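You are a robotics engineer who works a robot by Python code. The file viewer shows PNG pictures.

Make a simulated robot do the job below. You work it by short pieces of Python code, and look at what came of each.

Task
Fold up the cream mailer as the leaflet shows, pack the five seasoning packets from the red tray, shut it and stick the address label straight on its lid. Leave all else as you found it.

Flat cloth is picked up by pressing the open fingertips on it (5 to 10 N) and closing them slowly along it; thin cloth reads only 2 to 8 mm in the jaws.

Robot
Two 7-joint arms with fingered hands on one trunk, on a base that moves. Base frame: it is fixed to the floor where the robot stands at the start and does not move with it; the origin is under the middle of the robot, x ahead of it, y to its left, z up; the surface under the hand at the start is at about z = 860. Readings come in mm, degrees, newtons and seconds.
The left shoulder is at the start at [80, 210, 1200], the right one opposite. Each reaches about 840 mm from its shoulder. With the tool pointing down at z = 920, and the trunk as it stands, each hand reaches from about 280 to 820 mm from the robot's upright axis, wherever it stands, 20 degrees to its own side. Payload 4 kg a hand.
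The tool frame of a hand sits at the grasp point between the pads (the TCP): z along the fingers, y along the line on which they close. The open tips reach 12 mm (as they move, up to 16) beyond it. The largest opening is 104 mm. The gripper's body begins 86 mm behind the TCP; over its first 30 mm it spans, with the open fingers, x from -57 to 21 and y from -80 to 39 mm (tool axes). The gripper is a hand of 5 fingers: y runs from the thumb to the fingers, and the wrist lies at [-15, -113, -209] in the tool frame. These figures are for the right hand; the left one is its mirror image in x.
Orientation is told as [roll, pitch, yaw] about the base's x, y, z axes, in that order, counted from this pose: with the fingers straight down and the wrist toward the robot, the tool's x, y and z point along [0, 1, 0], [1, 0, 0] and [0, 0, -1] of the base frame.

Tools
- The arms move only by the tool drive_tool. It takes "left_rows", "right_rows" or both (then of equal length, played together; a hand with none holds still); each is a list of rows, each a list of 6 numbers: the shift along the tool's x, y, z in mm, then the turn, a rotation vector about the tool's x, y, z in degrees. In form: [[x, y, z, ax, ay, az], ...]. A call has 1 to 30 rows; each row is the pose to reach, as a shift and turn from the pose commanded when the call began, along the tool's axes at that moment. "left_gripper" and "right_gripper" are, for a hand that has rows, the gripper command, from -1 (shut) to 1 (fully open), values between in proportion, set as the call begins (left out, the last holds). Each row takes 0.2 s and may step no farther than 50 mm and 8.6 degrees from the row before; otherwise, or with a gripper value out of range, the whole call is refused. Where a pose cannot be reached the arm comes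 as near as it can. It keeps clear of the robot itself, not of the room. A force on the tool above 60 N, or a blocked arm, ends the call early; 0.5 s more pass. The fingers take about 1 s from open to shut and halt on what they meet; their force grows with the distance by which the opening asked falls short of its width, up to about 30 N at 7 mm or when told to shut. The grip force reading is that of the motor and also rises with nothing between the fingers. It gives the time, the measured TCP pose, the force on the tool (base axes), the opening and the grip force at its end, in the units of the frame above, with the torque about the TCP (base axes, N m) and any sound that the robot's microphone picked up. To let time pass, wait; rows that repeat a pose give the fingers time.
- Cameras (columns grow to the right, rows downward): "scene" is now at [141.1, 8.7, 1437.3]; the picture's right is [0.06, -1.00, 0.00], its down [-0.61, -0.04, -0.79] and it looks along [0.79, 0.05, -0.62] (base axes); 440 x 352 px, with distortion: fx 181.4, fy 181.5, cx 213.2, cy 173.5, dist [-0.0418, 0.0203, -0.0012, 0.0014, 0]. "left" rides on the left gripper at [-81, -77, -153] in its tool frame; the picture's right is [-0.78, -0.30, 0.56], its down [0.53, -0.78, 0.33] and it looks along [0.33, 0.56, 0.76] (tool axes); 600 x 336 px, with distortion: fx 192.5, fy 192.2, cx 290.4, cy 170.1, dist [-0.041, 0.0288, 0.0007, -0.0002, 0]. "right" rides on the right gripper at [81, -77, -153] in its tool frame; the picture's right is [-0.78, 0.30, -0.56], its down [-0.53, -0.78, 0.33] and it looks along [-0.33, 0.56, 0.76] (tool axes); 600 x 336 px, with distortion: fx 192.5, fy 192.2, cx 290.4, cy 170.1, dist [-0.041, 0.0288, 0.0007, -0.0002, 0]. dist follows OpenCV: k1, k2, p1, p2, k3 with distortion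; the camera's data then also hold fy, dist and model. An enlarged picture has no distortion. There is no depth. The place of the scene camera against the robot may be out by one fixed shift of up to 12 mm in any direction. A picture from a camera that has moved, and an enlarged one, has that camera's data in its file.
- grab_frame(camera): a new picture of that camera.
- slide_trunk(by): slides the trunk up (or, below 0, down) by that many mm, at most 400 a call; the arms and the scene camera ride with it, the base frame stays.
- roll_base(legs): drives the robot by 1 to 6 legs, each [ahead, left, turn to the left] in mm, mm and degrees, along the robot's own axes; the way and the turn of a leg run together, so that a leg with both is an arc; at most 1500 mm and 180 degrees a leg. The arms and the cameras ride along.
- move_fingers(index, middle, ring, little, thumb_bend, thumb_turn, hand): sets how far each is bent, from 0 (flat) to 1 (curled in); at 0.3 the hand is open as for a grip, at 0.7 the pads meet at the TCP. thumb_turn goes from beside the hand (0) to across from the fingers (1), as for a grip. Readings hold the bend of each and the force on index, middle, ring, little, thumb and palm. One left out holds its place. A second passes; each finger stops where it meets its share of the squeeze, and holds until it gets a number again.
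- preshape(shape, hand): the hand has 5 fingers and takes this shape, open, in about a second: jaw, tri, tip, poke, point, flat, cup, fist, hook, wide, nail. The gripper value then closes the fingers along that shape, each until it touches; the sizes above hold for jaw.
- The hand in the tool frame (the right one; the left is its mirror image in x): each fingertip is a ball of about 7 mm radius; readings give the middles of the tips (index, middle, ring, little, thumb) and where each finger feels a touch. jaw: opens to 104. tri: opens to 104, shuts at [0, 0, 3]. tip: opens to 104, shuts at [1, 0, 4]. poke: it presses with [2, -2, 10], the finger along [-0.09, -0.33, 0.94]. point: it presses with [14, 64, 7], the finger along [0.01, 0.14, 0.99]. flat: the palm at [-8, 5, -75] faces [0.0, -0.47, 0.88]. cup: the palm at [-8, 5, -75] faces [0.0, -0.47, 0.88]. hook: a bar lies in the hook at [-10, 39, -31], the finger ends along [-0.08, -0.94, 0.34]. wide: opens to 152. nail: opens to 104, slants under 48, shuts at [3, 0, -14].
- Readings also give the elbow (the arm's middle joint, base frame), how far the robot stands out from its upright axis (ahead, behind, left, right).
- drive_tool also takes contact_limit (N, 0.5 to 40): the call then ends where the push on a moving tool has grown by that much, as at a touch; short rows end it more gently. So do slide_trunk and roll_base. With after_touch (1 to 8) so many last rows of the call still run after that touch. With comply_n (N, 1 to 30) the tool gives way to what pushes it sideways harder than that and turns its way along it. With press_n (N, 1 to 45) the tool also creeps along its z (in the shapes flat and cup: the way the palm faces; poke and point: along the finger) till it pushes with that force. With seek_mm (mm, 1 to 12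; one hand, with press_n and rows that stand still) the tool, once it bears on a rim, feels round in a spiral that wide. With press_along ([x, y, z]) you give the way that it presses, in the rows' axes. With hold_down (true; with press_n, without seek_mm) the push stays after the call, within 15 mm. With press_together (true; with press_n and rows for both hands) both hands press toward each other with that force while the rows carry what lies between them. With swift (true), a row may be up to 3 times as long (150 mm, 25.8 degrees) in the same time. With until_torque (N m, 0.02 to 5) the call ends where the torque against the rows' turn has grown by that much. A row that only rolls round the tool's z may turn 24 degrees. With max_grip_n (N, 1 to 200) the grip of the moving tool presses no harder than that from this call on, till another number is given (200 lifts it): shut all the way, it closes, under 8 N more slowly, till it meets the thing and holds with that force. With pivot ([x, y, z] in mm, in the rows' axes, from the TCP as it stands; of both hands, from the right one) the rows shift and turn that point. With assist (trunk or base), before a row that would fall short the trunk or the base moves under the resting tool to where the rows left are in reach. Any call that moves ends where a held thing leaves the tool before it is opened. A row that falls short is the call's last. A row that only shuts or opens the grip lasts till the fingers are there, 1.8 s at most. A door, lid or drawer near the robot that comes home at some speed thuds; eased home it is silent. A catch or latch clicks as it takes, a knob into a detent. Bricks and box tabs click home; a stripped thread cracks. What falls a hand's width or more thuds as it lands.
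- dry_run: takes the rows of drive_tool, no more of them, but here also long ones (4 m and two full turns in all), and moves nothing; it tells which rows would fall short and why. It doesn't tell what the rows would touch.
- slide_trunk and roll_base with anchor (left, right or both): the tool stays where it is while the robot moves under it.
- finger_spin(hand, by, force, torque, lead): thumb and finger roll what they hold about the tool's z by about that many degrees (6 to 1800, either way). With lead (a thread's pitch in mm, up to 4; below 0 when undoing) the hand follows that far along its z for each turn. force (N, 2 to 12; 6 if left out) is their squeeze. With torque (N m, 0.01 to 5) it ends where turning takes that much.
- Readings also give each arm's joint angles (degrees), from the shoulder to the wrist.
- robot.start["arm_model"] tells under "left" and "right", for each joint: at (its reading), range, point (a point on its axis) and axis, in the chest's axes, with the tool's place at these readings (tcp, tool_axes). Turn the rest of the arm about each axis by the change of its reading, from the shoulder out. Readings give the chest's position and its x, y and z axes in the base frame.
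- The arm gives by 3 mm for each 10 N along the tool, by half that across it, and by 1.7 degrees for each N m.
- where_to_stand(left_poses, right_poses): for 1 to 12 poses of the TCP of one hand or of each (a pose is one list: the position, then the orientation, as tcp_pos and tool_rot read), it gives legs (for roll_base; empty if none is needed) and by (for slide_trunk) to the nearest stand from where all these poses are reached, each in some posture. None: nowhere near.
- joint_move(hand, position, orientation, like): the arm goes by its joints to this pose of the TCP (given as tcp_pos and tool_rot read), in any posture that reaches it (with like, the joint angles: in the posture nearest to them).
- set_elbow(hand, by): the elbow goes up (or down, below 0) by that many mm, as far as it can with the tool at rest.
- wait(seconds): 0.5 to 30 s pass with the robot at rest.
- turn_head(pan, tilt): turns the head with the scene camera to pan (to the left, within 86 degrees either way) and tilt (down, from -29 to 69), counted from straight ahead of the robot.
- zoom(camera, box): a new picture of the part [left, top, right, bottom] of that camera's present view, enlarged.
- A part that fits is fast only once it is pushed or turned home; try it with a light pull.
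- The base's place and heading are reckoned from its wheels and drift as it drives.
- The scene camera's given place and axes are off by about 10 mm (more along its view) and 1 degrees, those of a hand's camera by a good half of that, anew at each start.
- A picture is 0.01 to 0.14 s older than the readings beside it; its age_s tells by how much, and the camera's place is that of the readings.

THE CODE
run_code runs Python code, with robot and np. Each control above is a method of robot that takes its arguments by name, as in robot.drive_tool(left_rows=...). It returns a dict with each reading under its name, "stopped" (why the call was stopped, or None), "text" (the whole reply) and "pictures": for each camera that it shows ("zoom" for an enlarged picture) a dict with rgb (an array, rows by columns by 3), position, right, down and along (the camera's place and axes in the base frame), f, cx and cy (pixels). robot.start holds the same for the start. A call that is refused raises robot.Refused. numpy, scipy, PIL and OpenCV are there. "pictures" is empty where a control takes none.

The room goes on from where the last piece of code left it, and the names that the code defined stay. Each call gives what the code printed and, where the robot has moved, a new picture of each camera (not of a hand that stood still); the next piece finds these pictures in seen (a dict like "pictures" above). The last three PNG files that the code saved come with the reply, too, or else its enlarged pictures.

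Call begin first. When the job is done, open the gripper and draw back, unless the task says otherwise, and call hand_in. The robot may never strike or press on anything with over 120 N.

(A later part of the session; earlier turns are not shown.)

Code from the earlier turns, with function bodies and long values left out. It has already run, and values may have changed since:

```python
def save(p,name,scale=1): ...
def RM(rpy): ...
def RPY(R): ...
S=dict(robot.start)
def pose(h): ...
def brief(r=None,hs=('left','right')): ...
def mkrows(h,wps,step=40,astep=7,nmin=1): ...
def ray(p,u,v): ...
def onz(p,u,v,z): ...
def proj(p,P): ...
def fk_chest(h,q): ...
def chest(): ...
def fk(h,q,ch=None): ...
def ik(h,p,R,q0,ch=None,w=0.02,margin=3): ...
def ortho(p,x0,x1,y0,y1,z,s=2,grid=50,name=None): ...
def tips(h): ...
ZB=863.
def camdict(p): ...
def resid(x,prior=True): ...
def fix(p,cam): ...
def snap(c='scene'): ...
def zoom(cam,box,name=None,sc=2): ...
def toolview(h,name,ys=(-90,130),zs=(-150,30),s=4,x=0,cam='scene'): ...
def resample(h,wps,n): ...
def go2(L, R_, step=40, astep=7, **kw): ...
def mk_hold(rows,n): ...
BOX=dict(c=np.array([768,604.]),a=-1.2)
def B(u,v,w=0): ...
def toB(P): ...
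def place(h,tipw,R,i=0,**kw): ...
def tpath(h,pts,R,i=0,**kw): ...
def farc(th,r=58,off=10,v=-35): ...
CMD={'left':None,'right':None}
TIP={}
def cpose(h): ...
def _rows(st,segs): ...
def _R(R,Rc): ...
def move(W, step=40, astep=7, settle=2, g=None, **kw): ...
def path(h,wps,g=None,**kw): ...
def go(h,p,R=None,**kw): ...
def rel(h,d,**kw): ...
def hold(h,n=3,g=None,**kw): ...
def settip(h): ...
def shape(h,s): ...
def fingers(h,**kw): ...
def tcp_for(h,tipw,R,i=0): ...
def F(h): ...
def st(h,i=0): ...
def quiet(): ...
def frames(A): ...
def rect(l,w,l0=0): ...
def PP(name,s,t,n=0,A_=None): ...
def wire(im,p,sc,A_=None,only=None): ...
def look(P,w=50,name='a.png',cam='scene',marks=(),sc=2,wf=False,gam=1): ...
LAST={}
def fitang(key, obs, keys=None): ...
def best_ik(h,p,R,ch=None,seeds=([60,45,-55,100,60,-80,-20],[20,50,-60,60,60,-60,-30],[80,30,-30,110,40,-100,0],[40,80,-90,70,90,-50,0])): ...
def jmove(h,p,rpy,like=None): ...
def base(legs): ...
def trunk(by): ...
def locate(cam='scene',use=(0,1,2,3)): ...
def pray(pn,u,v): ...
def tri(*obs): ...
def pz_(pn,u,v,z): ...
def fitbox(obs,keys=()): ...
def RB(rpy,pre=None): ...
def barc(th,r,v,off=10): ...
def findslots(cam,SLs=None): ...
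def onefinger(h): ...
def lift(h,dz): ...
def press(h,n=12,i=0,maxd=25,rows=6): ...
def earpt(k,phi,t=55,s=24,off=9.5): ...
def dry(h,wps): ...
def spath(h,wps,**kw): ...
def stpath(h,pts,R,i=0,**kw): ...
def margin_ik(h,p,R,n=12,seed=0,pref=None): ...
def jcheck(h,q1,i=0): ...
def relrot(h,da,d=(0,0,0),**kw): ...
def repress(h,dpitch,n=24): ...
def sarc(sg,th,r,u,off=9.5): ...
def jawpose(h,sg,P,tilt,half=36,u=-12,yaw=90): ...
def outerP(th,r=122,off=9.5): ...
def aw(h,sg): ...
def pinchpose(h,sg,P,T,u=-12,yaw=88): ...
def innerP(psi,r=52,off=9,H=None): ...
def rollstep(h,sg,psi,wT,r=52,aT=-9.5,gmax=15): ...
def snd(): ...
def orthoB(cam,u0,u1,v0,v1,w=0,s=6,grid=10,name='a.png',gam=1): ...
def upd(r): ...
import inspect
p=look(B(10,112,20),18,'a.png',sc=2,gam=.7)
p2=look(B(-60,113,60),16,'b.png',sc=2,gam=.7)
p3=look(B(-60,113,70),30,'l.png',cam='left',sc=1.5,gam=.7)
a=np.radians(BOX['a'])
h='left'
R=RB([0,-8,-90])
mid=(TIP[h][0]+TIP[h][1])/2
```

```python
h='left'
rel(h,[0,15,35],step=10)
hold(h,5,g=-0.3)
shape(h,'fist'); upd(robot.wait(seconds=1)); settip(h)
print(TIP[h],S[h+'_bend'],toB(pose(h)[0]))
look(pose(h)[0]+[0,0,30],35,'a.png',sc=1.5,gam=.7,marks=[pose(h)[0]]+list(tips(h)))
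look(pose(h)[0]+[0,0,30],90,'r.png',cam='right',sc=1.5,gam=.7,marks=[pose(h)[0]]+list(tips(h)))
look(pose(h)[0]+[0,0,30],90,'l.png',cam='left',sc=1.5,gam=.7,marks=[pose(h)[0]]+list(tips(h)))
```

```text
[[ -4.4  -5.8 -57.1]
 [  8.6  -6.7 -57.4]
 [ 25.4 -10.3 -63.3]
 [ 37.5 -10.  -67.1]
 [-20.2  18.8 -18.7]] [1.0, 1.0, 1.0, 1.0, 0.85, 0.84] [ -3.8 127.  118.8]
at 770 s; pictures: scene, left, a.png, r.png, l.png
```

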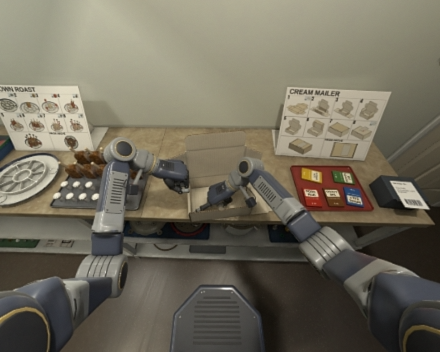

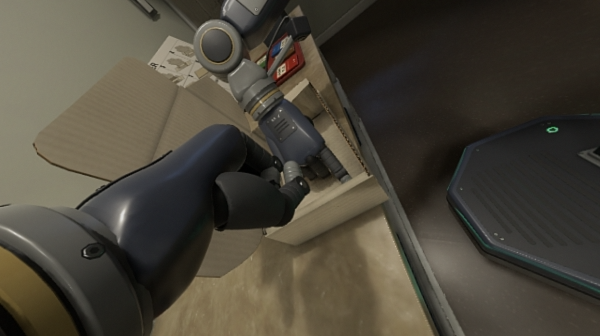

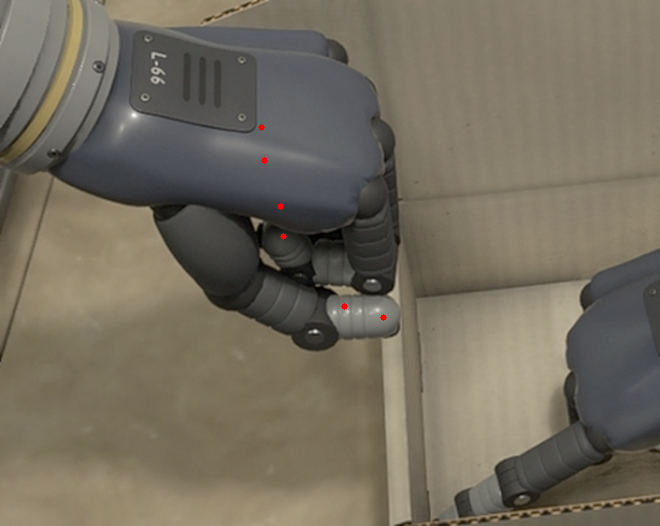

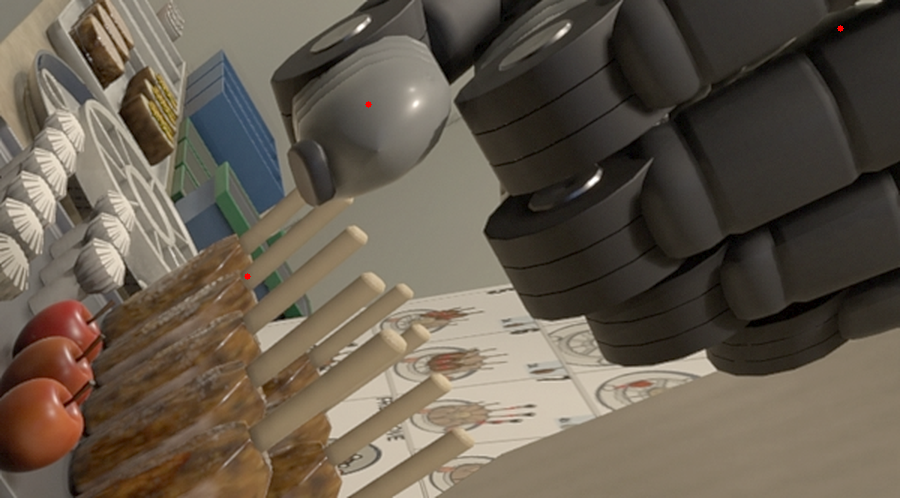

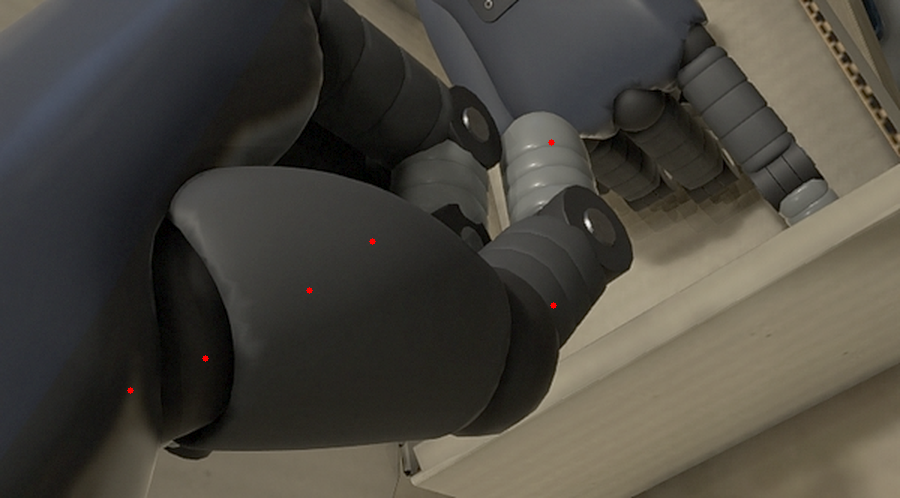

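```python
h='left'; p,R=pose(h)
for a,b in [((373,284),(475,123)),((298,278),(470,237)),((315,333),(596,225))]:
    r=tri(('a',*a),('l',*b)); print(r[1], R.T@(r[0]-p))
fingers(h,thumb_bend=0.2,thumb_turn=0); upd(robot.wait(seconds=3)); settip(h); print(TIP[h],S[h+'_bend'])
look(pose(h)[0]+[0,0,30],35,'a.png',sc=1.5,gam=.7,marks=[pose(h)[0]]+list(tips(h)))
look(pose(h)[0]+[0,0,30],90,'l.png',cam='left',sc=1.5,gam=.7,marks=[pose(h)[0]]+list(tips(h)))
```

```text
0.5 [-15.4  19.7 -34.4]
0.5 [-12.2  -5.1 -42.4]
0.2 [-24.7  -4.6 -24.2]
[[  -4.4   -5.8  -57.1]
 [   8.6   -6.7  -57.4]
 [  25.4  -10.3  -63.3]
 [  37.5  -10.   -67.1]
 [-107.7  -35.8  -84.1]] [1.0, 1.0, 1.0, 1.0, 0.24, 0.02]
at 774 s; pictures: scene, left, a.png, l.png
```

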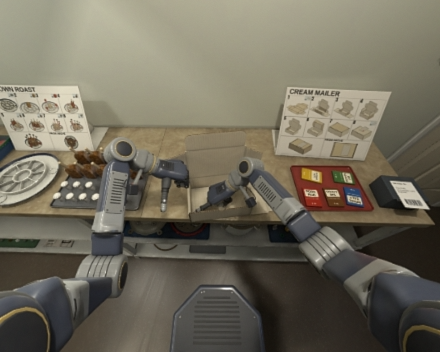

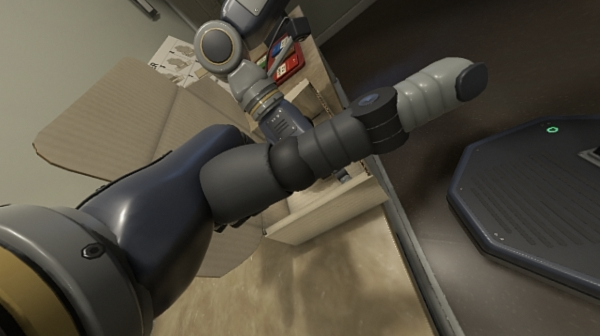

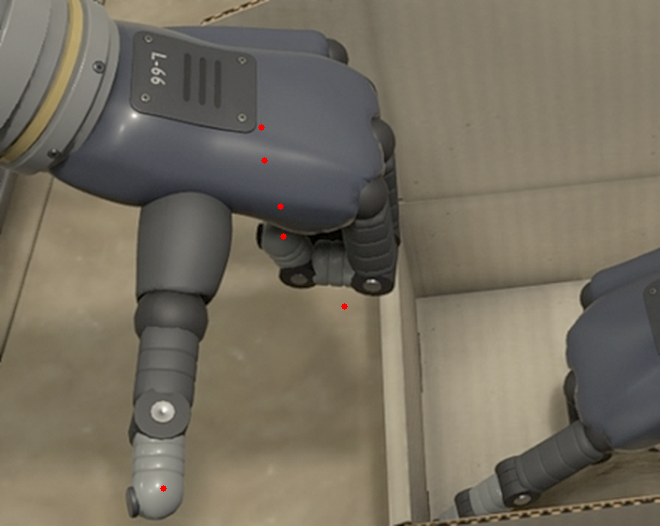

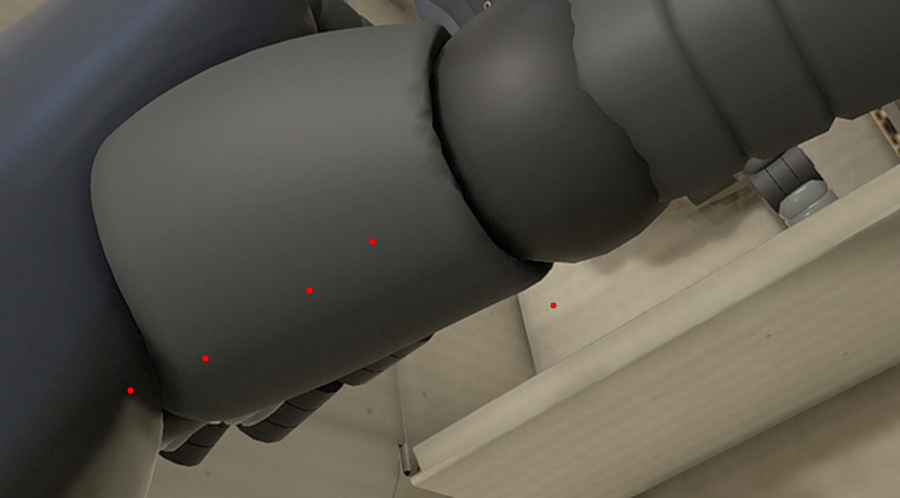

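```python
h='left'
R=RB([0,-18,-90]); KN=np.array([2,8,-37.])
stpath(h,[B(0,111,98)],R,i=KN,step=10)
rel(h,[0,0,-25],step=2,contact_limit=2,settle=0)
def kn(h='left'):
    p,R=pose(h); k=KN*np.array([1 if h=='left' else -1,1,1]); return toB(p+R@k)
print(kn(),F(h),S[h+'_finger forces'])
for n in (8,15,22,30):
    r=hold(h,6,press_n=n,press_along=[float(v) for v in pose(h)[1].T@[0,0,-1.]])
    print(n,kn(),F(h),S[h+'_finger forces'],snd(),'R',toB(tips('right'))[0],F('right'))
look(B(-10,112,50),25,'a.png',sc=1.5,gam=.7)
look(B(0,110,60),80,'r.png',cam='right',sc=1.5,gam=.7)
```

```text
[ -0.5 112.9  82.5] [-0.8  0.1  0.9] [0.0, 1.4, 0.0, 0.1, 0.0, 0.1]
8 [  0.4 110.9  80.5] [-0.  -0.5  6.9] [0.0, 8.1, 0.0, 0.0, 0.0, 0.1] [] R [-44.  100.7   3.6] [-0.3  1.  10.6]
15 [  0.1 109.7  81.2] [-1.  -1.1 13.5] [0.1, 17.1, 0.0, 0.1, 0.2, 0.0] [] R [-43.8 100.6   4.4] [-0.2  0.8 10. ]
22 [  0.2 109.2  80.7] [-2.5 -1.9 21. ] [0.1, 22.3, 0.0, 0.1, 0.1, 0.0] [] R [-45.4  99.8   4.5] [ 1.1 -1.3  8.8]
30 [ -0.8 110.6  81.3] [-2.1 -3.3 28.1] [1.9, 28.2, 0.0, 0.0, 0.0, 0.1] [] R [-45.4  99.1   4.3] [ 0.9  0.6 10.4]
at 786 s; pictures: scene, left, a.png, r.png
```

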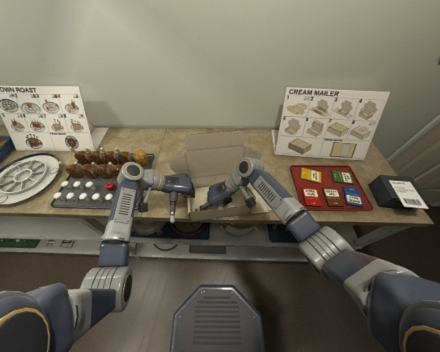

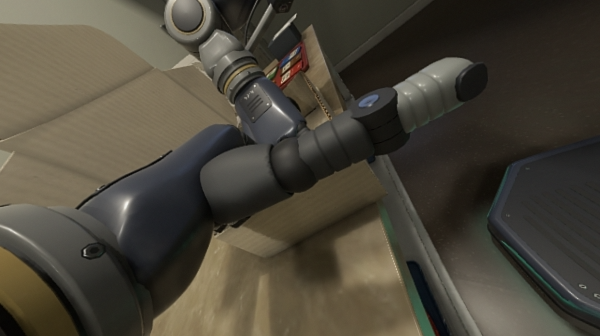

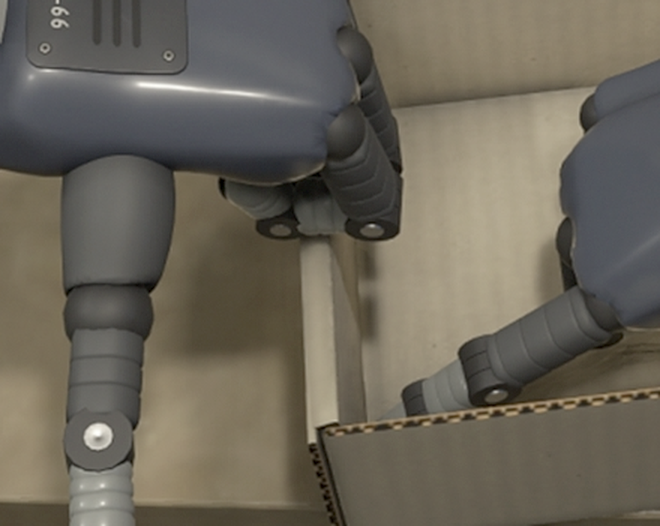

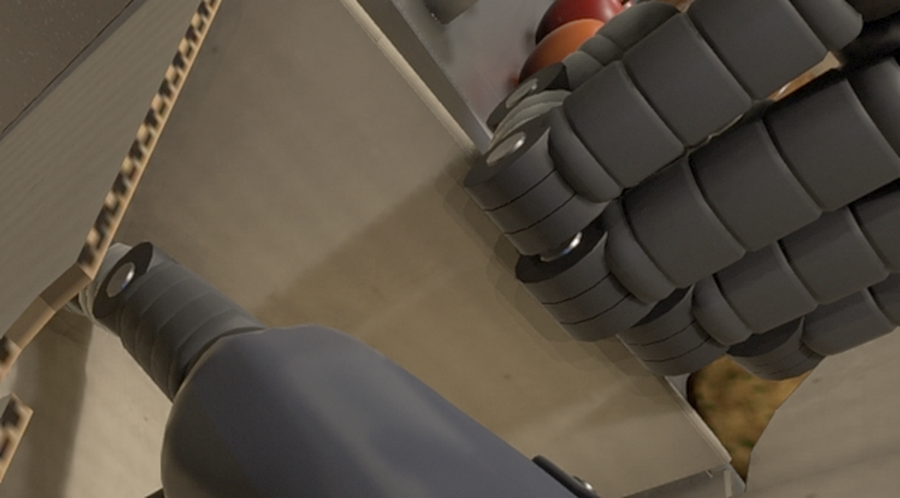

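```python
upd(robot.wait(seconds=.5)); print(kn(),F('left'),F('right'),toB(tips('right'))[0])
look(B(-72,112,55),9,'a.png',sc=2,gam=.7)
look(B(-10,108,0),14,'b.png',sc=2,gam=.6)
print(S['text'])
```

```text
[ -0.8 110.6  81.3] [-1.4 -4.2 29.5] [ 0.5  1.9 10.9] [-46.   99.6   4.1]
time_s: 786.5
left_tcp_pos: [667.8, 685.0, 906.6]
left_tool_rot: [1.3, -18.0, -82.1]
left_wrist_force: [-0.8, -3.3, 29.9]
left_mean force: [-1.44, -4.23, 29.5]
left_torque: [0.31, -0.24, -0.02]
left_width: 95.5
left_gripper_force: 15.2
left_shape: fingers
left_bend: [1.0, 1.0, 1.0, 1.0, 0.22, 0.03]
left_finger forces: [1.9, 28.3, 0.0, 0.1, 0.0, 0.0]
left_fingertips: [[-6.9, -6.2, -58.6], [9.0, -6.5, -61.2], [25.4, -10.3, -63.3], [37.5, -10.0, -67.1], [-107.7, -35.8, -84.1]]
left_touch: [[-5.7, 3.8, -32.2], [10.0, 3.7, -31.6], -, -, -]
left_joint angles: [23.1, 21.9, -20.4, 72.0, 62.3, -87.4, -86.5]
left_elbow: [356.9, 838.6, 1033.4]
right_tcp_pos: [658.1, 578.5, 845.2]
right_tool_rot: [-0.2, 1.8, 102.2]
right_wrist_force: [0.7, 2.5, 10.5]
right_mean force: [0.47, 1.91, 10.91]
right_still pressing with: 10
right_torque: [0.96, 0.35, -0.13]
right_width: 86.3
right_gripper_force: 5.0
right_shape: fingers
right_bend: [0.0, 0.93, 0.95, 0.96, 1.0, 1.0]
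right_finger forces: [10.6, 0.1, 0.1, 0.1, 0.1, 0.0]
right_fingertips: [[12.3, 97.1, -25.0], [-9.7, -4.5, -47.7], [-25.2, -6.2, -55.5], [-36.9, -7.9, -60.9], [6.8, -3.2, -41.3]]
right_touch: [[12.1, 97.3, -20.4], -, -, -, -]
right_joint angles: [10.6, 35.3, -46.2, 57.8, 59.6, -76.6, -80.6]
right_elbow: [433.4, 333.4, 1068.4]
trunk travel left (down, up): [-696.0, 144.0]
robot x, y, heading: [194.6, 583.2, 0.5]
stands out: [547.0, 270.0, 321.0, 328.0]
chest position: [194.1, 582.9, 1320.9]
chest axes: [[1.0, 0.0075, 0.0014], [-0.0075, 1.0, 0.001], [-0.0014, -0.001, 1.0]]
head pan, tilt: [-0.1, 52.0]
at 786 s; pictures: scene, a.png, b.png
```

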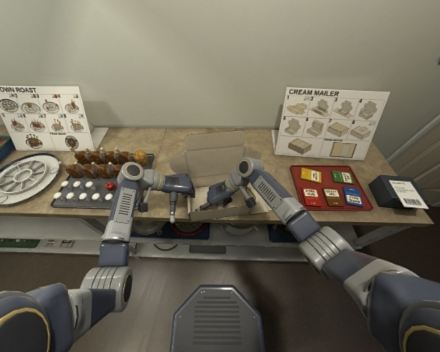

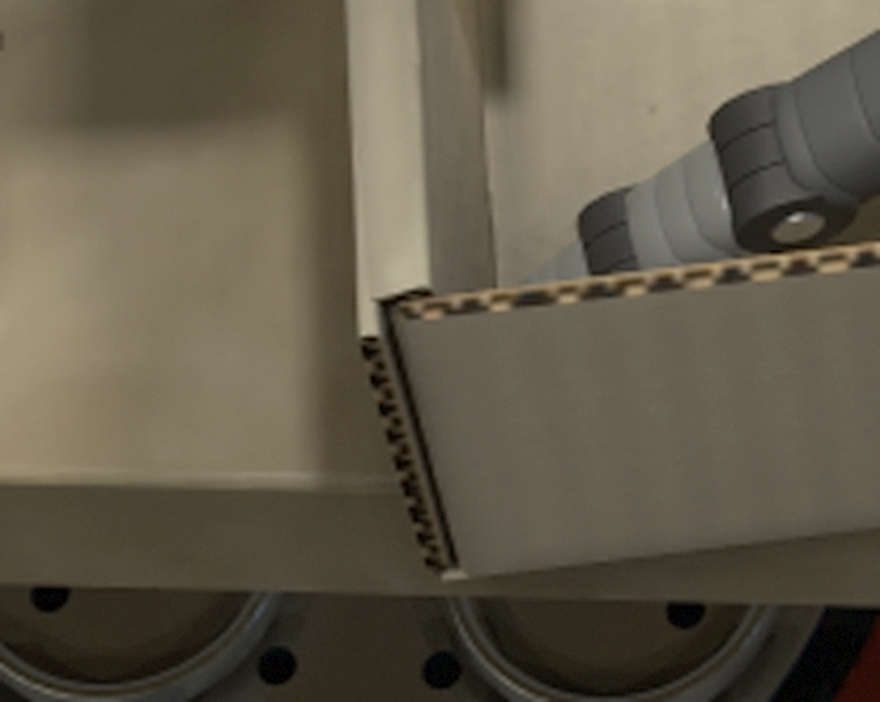

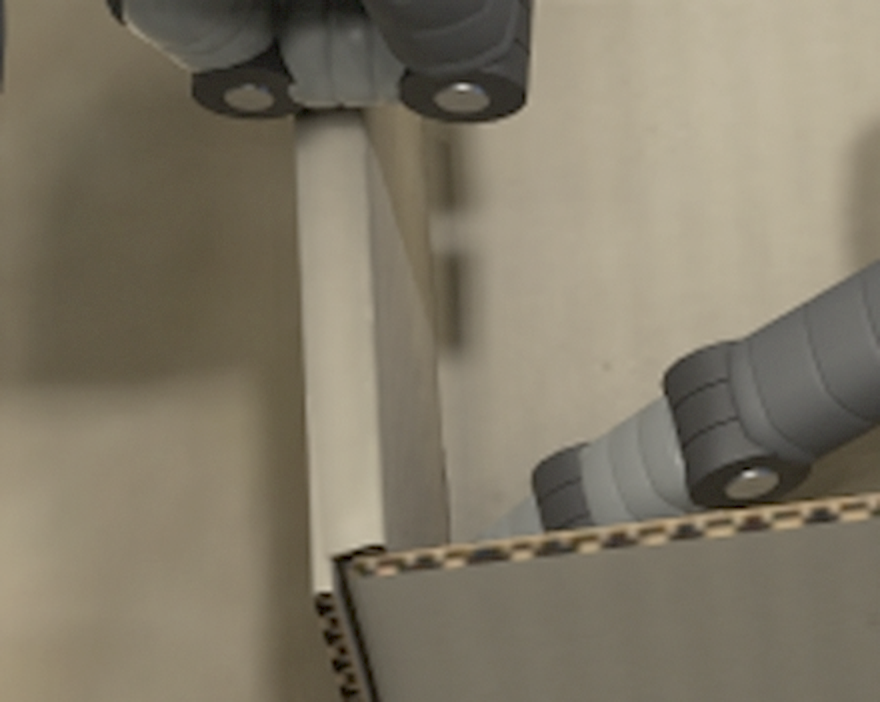

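```python
h='right'
vdir=B(0,1,0)-B(0,0,0); udir=B(1,0,0)-B(0,0,0)
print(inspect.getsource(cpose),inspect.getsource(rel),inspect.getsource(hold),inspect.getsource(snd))
CMD[h]=None
for k in range(5):
    p,R=pose(h)
    r=upd(robot.drive_tool(right_rows=[[float(x) for x in R.T@(vdir*1.5)]+[0,0,0]]*3))
    print(k,toB(tips(h))[0],F(h),S[h+'_finger forces'][0],S[h+'_touch'][0],'L',kn(),F('left'),snd())
look(B(-10,108,0),14,'b.png',sc=2,gam=.6)
```

```text
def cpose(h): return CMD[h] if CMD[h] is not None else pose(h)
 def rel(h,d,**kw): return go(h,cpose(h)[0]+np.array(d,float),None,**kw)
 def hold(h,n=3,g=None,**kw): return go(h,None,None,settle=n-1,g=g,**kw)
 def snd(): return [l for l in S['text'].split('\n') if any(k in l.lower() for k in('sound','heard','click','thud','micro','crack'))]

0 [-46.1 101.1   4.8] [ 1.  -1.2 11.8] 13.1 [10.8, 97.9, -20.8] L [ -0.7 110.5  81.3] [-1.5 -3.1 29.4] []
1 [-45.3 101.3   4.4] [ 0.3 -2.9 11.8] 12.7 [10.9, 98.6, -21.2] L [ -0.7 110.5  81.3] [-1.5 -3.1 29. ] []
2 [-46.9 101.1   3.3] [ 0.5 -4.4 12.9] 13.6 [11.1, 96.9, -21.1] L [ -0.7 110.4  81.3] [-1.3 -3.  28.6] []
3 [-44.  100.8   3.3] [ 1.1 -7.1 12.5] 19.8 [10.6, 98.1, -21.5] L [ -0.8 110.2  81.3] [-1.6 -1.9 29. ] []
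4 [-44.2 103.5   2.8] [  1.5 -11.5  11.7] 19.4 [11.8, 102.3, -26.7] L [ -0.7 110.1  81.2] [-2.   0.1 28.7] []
at 791 s; pictures: scene, b.png
```

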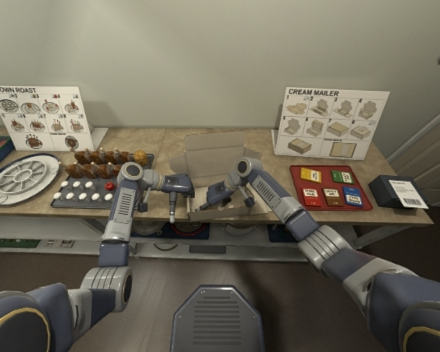

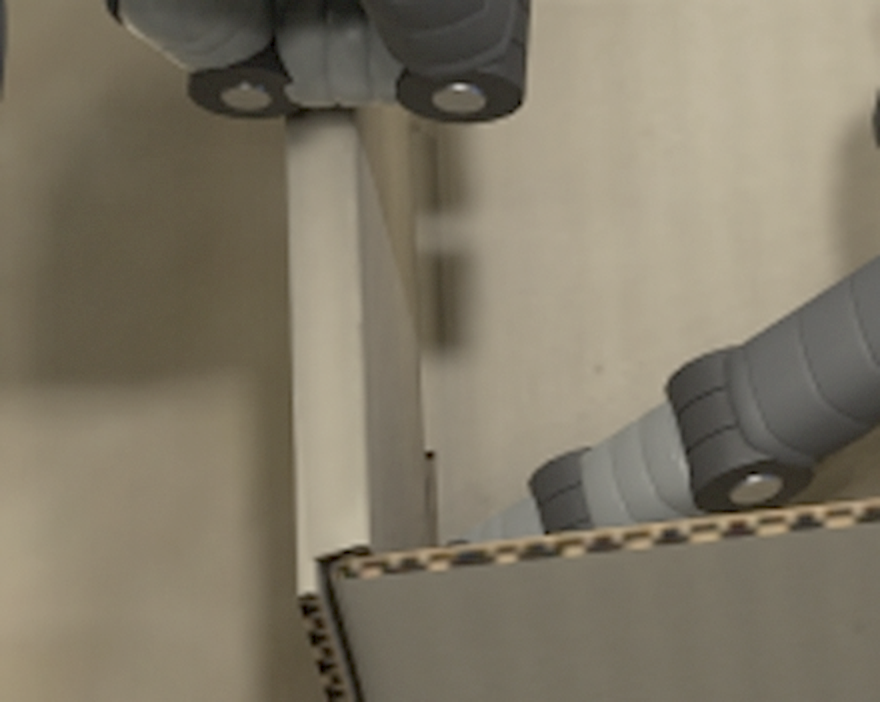

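```python
upd(robot.wait(seconds=.5)); print(kn(),F('left'),F('right'),toB(tips('right'))[0],snd())
look(B(-28,108,0),7,'b.png',sc=2,gam=.6)
look(B(-10,108,0),50,'r.png',cam='right',sc=1.5,gam=.5)
print(toB(LAST['r']['position']))
```

```text
[ -0.6 110.2  81.1] [-1.6  0.5 28. ] [  1.6 -13.   11.6] [-45.  103.    3.6] []
[-101.5  -81.4  139.7]
at 792 s; pictures: scene, b.png, r.png
```

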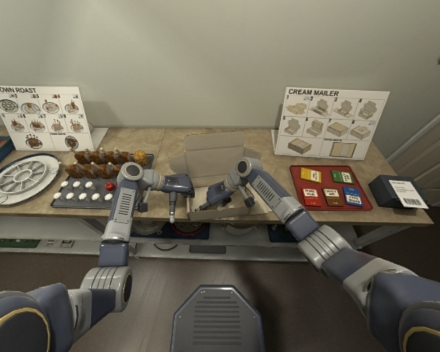

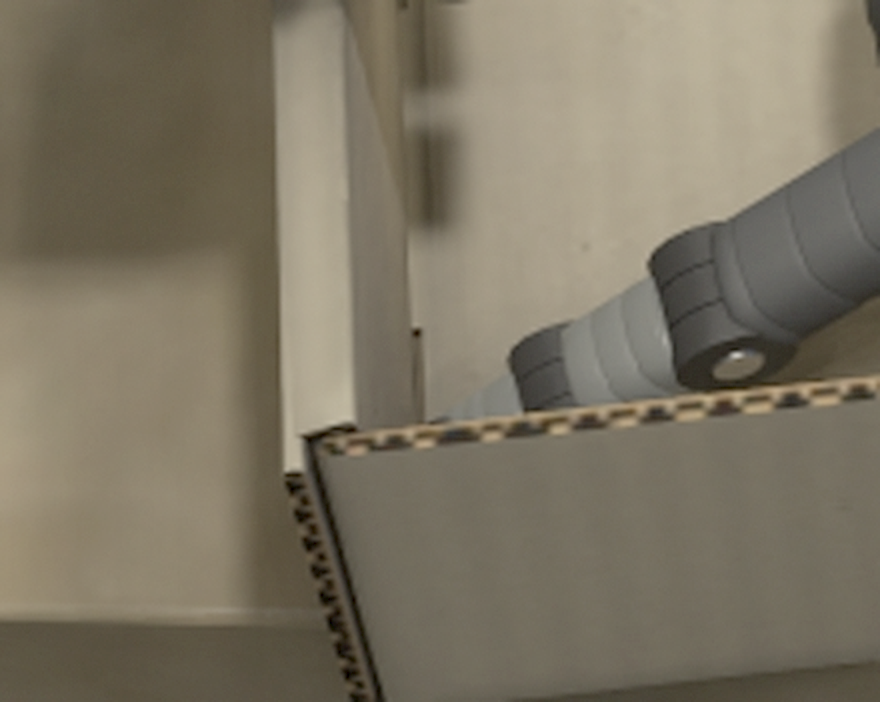

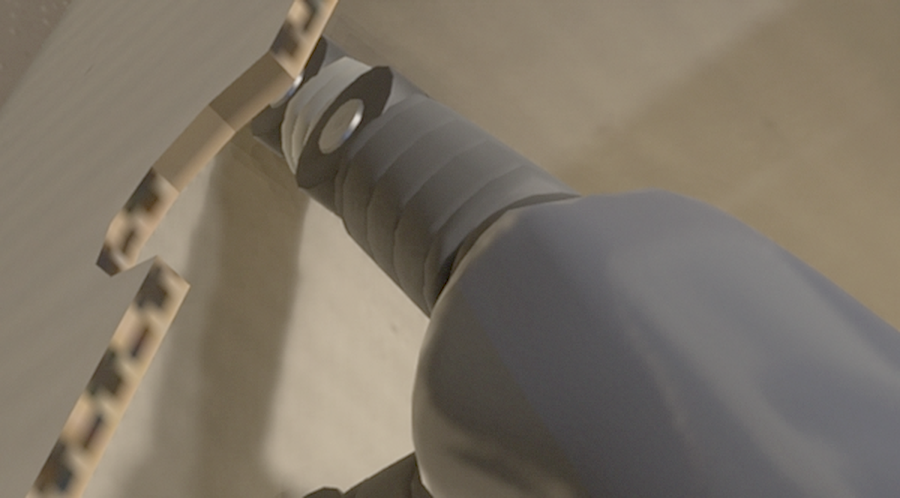

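```python
h='right'
def rstep(h,d,n=3,**kw):
    p,R=pose(h); CMD[h]=None
    return upd(robot.drive_tool(**{h+'_rows':[[float(x) for x in R.T@np.array(d,float)]+[0,0,0]]*n},**kw))
def footpos(name='b.png'):
    return look(B(-28,108,0),12,name,sc=1.5,gam=.6)
for k in range(4):
    rstep(h,-vdir*2.5+[0,0,2.0])
    print(k,toB(tips(h))[0],F(h),S[h+'_finger forces'][0],S[h+'_touch'][0],'L',kn(),F('left'),snd())
footpos('a.png')
for k in range(3):
    rstep(h,-vdir*2.5+[0,0,1.0])
    print(k,toB(tips(h))[0],F(h),S[h+'_finger forces'][0],S[h+'_touch'][0],'L',kn(),F('left'),snd())
footpos('b.png')
```

```text
0 [-44.1 103.2   4.1] [ 2.1 -9.2  8. ] 14.3 [8.9, 105.9, -28.3] L [ -0.5 110.4  81.1] [-2.9 -0.6 29.3] []
1 [-45.1 102.9   5.7] [ 1.6 -5.3  3. ] 2.5 [13.8, 104.3, -26.6] L [  3.3 111.   81.7] [-3.7 -2.5 29.7] []
2 [-42.6  99.3   5. ] [0.5 0.8 2. ] 5.5 [14.4, 95.3, -18.0] L [  2.6 110.7  82.6] [0.7 0.9 4.7] []
3 [-39.6  97.5   5.6] [-0.2 -0.1  2.4] 2.9 [8.7, 95.9, -18.2] L [  2.5 110.5  82.6] [0.7 1.1 5.2] []
0 [-43.9  93.5   5.6] [-0.4  0.4  0.8] 1.7 [12.4, 96.7, -19.5] L [  2.5 110.5  82.6] [0.4 1.  5.6] []
1 [-46.3  91.2   6.9] [0.4 0.6 1.8] 0.5 [15.1, 96.6, -19.4] L [  2.5 110.5  82.6] [-0.1  0.9  5.6] []
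2 [-44.7  88.4   7.3] [-0.1 -0.1  0.4] 0.0 [15.1, 96.6, -19.4] L [  2.5 110.4  82.5] [0.2 0.7 5.3] []
at 799 s; pictures: scene, right, a.png, b.png
```

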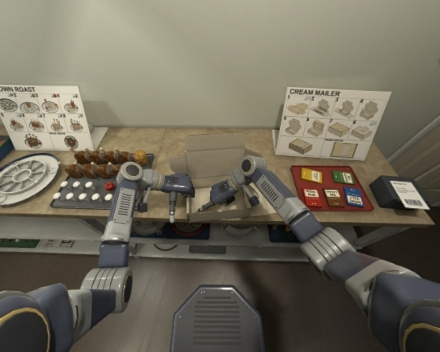

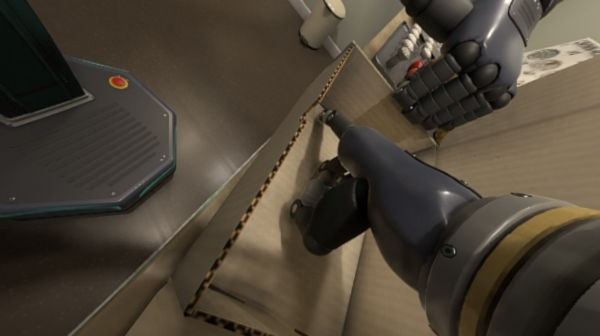

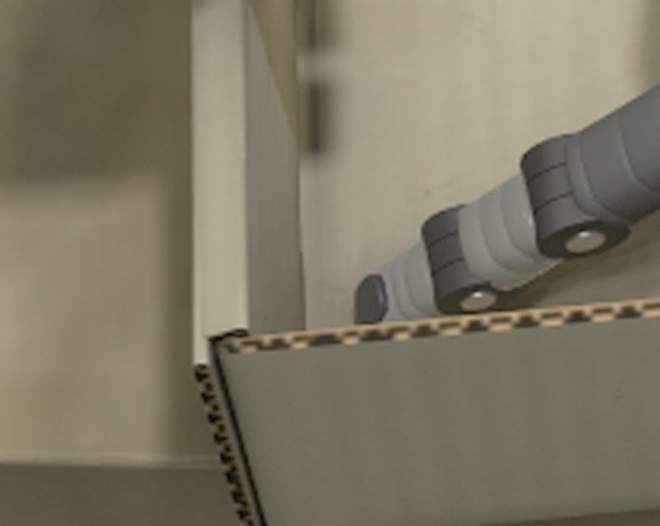

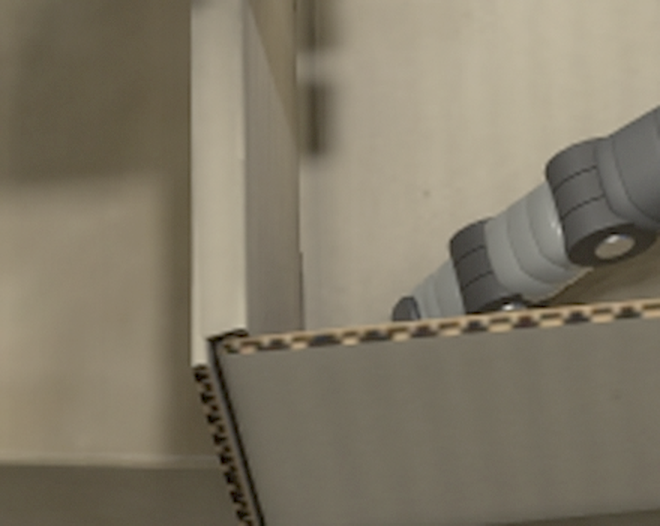

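```python
print(S['text'][:600])
rstep('left',[0,0,3]); print(kn(),F('left'),snd())
rstep('left',[0,0,4]); print(kn(),F('left'),snd())
CMD['left']=None; rel('left',[0,10,30],step=10)
upd(robot.wait(seconds=2)); print(snd())
footpos('b.png')
look(B(0,110,30),70,'r.png',cam='right',sc=1.5,gam=.6)
```

```text
time_s: 798.9
left_tcp_pos: [671.2, 685.3, 907.8]
left_tool_rot: [1.4, -18.1, -82.1]
left_wrist_force: [-0.2, -0.3, 4.8]
left_mean force: [0.16, 0.67, 5.3]
left_torque: [0.04, -0.01, -0.02]
left_width: 95.2
left_gripper_force: 2.0
left_shape: fingers
left_bend: [1.0, 1.0, 1.0, 1.0, 0.22, 0.03]
left_finger forces: [0.1, 4.2, 0.1, 0.0, 0.0, 0.1]
left_fingertips: [[-5.1, -5.8, -57.4], [8.1, -7.5, -58.7], [25.4, -10.3, -63.3], [37.5, -10.0, -67.1], [-107.7, -35.8, -84.1]]
left_touch: [-, [9.0, 2.1, -31.5], -, -, -]
left_joint angles: [23.1, 21.5, -20.1, 72.9, 62.1, -87.7, -86.2]
left_elbow: [356.3
[  2.4 110.7  83. ] [0.7 0.2 2.6] []
[  3.3 110.4  85.4] [0.1 0.  0.1] []
[]
at 805 s; pictures: scene, left, b.png, r.png
```

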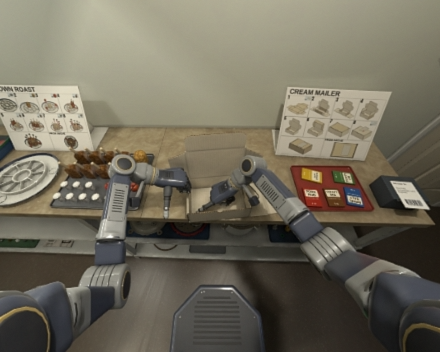

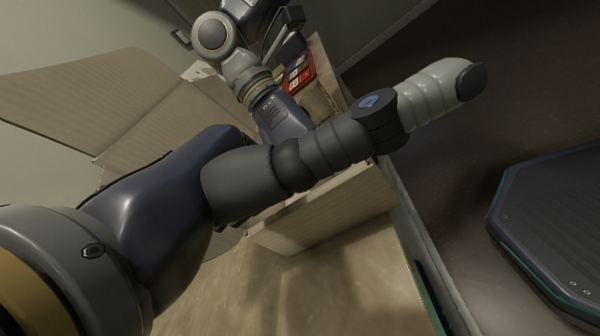

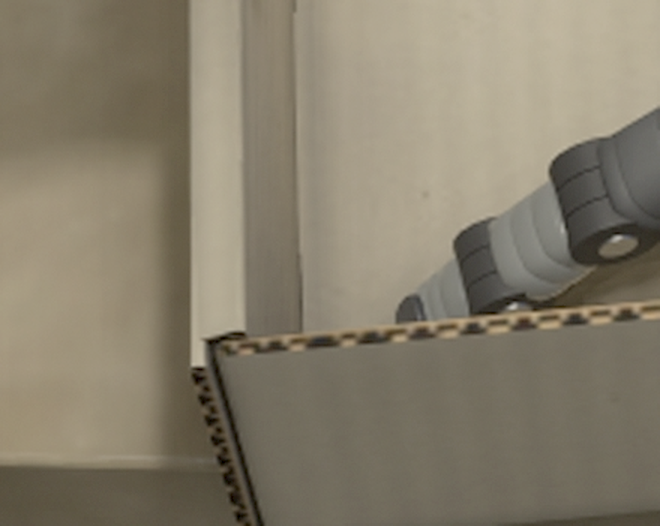

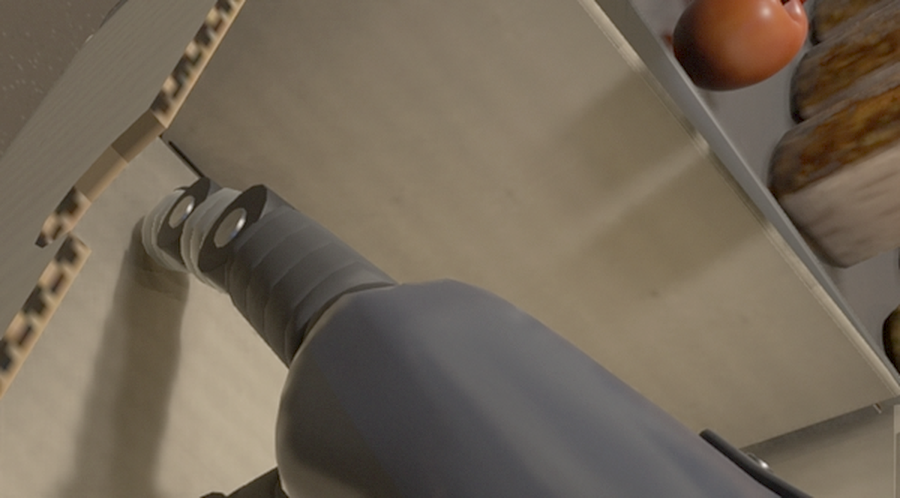

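```python
h='right'; CMD[h]=None
rel(h,-vdir*20+np.array([0,0,70]),step=10)
print(toB(snap('right')['position']))
look(B(0,108,10),80,'r.png',cam='right',sc=1.5,gam=.6)
look(B(-40,108,0),25,'s.png',cam='right',sc=1.5,gam=.6)
look(B(0,20,40),70,'a.png',wf=True)
```

```text
[-100.1 -110.1  217.1]
at 807 s; pictures: scene, right, r.png, s.png, a.png
```

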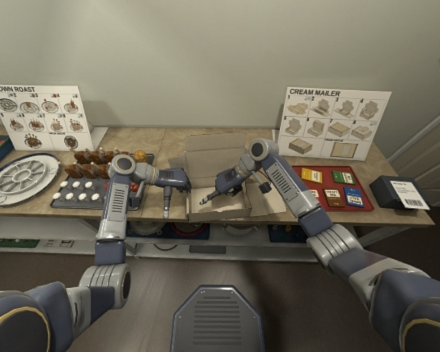

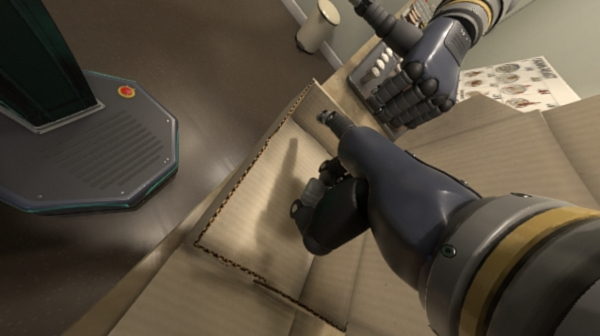

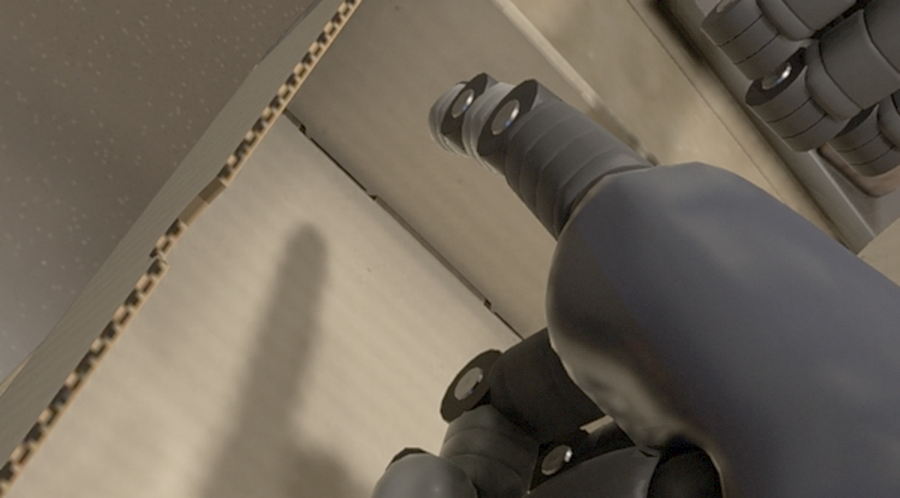

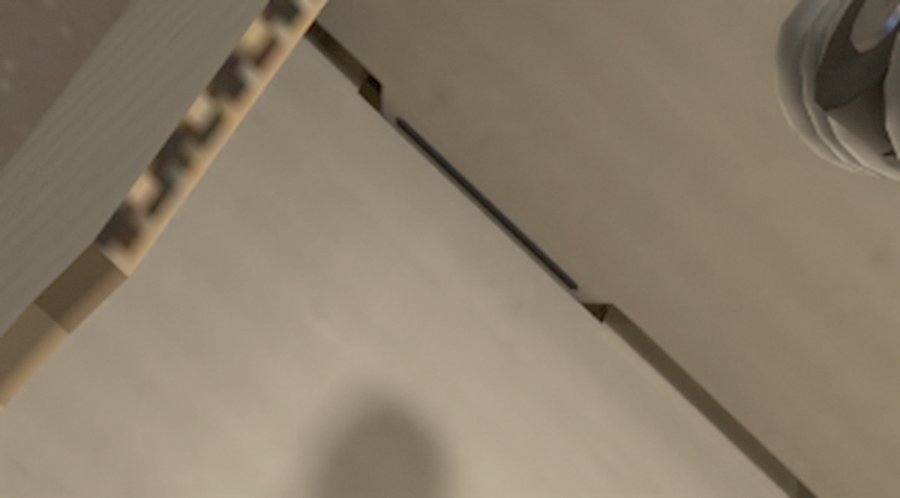

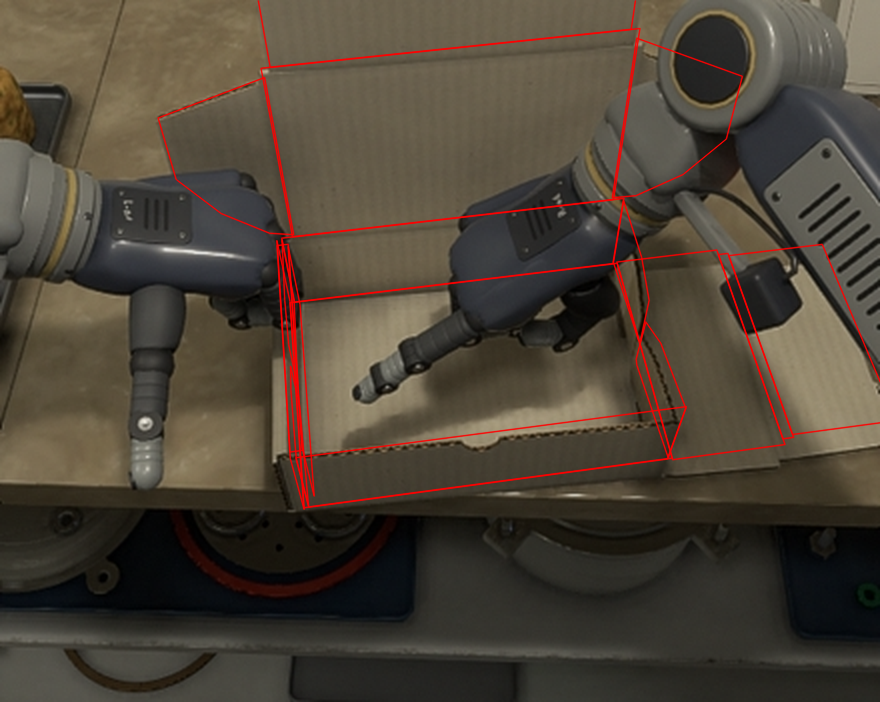

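```python
look(B(-40,108,0),14,'s.png',cam='right',sc=1.5,gam=.6)
look(B(-40,-110,0),40,'t.png',cam='right',sc=1.5,gam=.6)
look(B(-20,-262,0),70,'u.png',cam='right',sc=1.5,gam=.6)
```

```text
at 807 s; pictures: s.png, t.png, u.png
```

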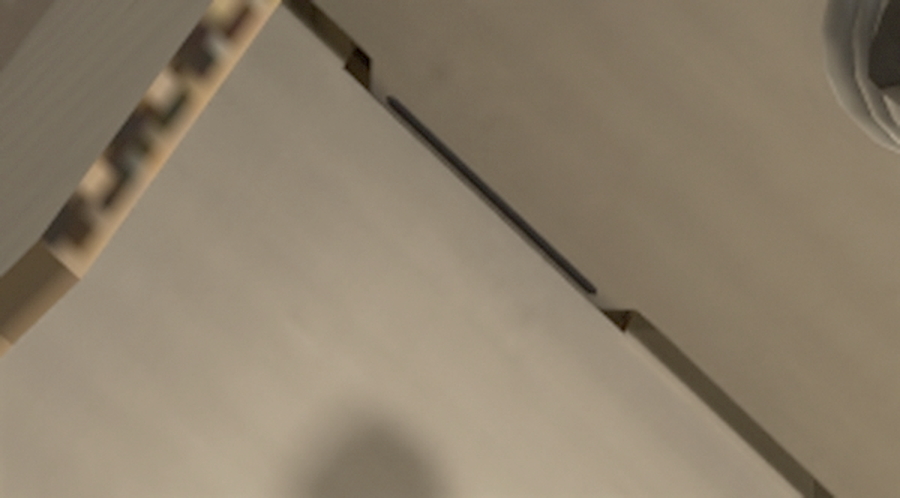

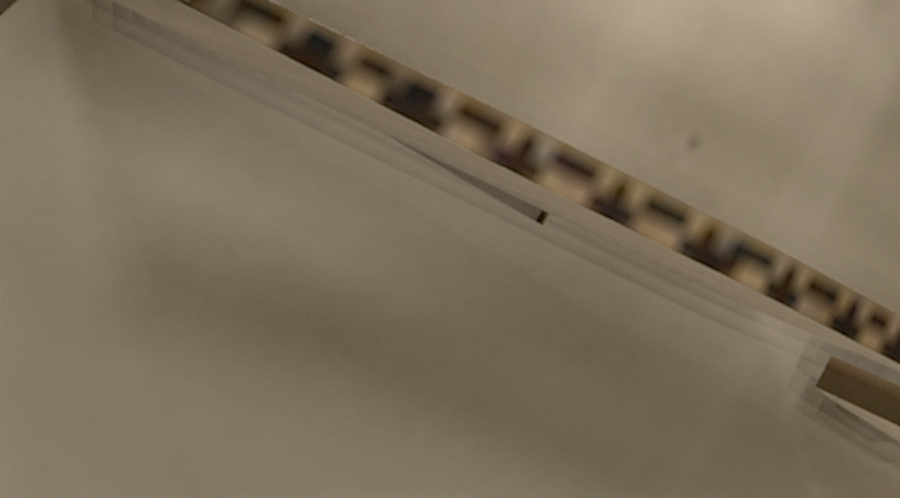

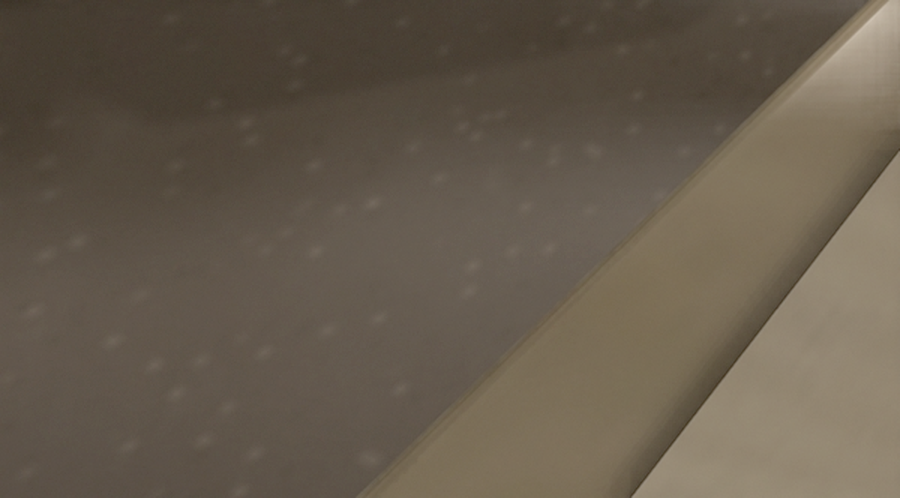

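```python
h='right'
spath(h,[(cpose(h)[0]+[-20,-130,70],None)],step=25)
shape('left','jaw')
print(toB(snap('right')['position']),toB(snap('left')['position']))
look(B(0,-110,0),20,'a.png',gam=.6)
look(B(0,-262,0),20,'b.png',gam=.6)
look(B(0,-110,0),40,'l.png',cam='left',sc=1.5,gam=.6)
```

```text
[-140.  -239.8  289.4] [-76.7 239.1 195.5]
at 810 s; pictures: scene, right, a.png, b.png, l.png
```

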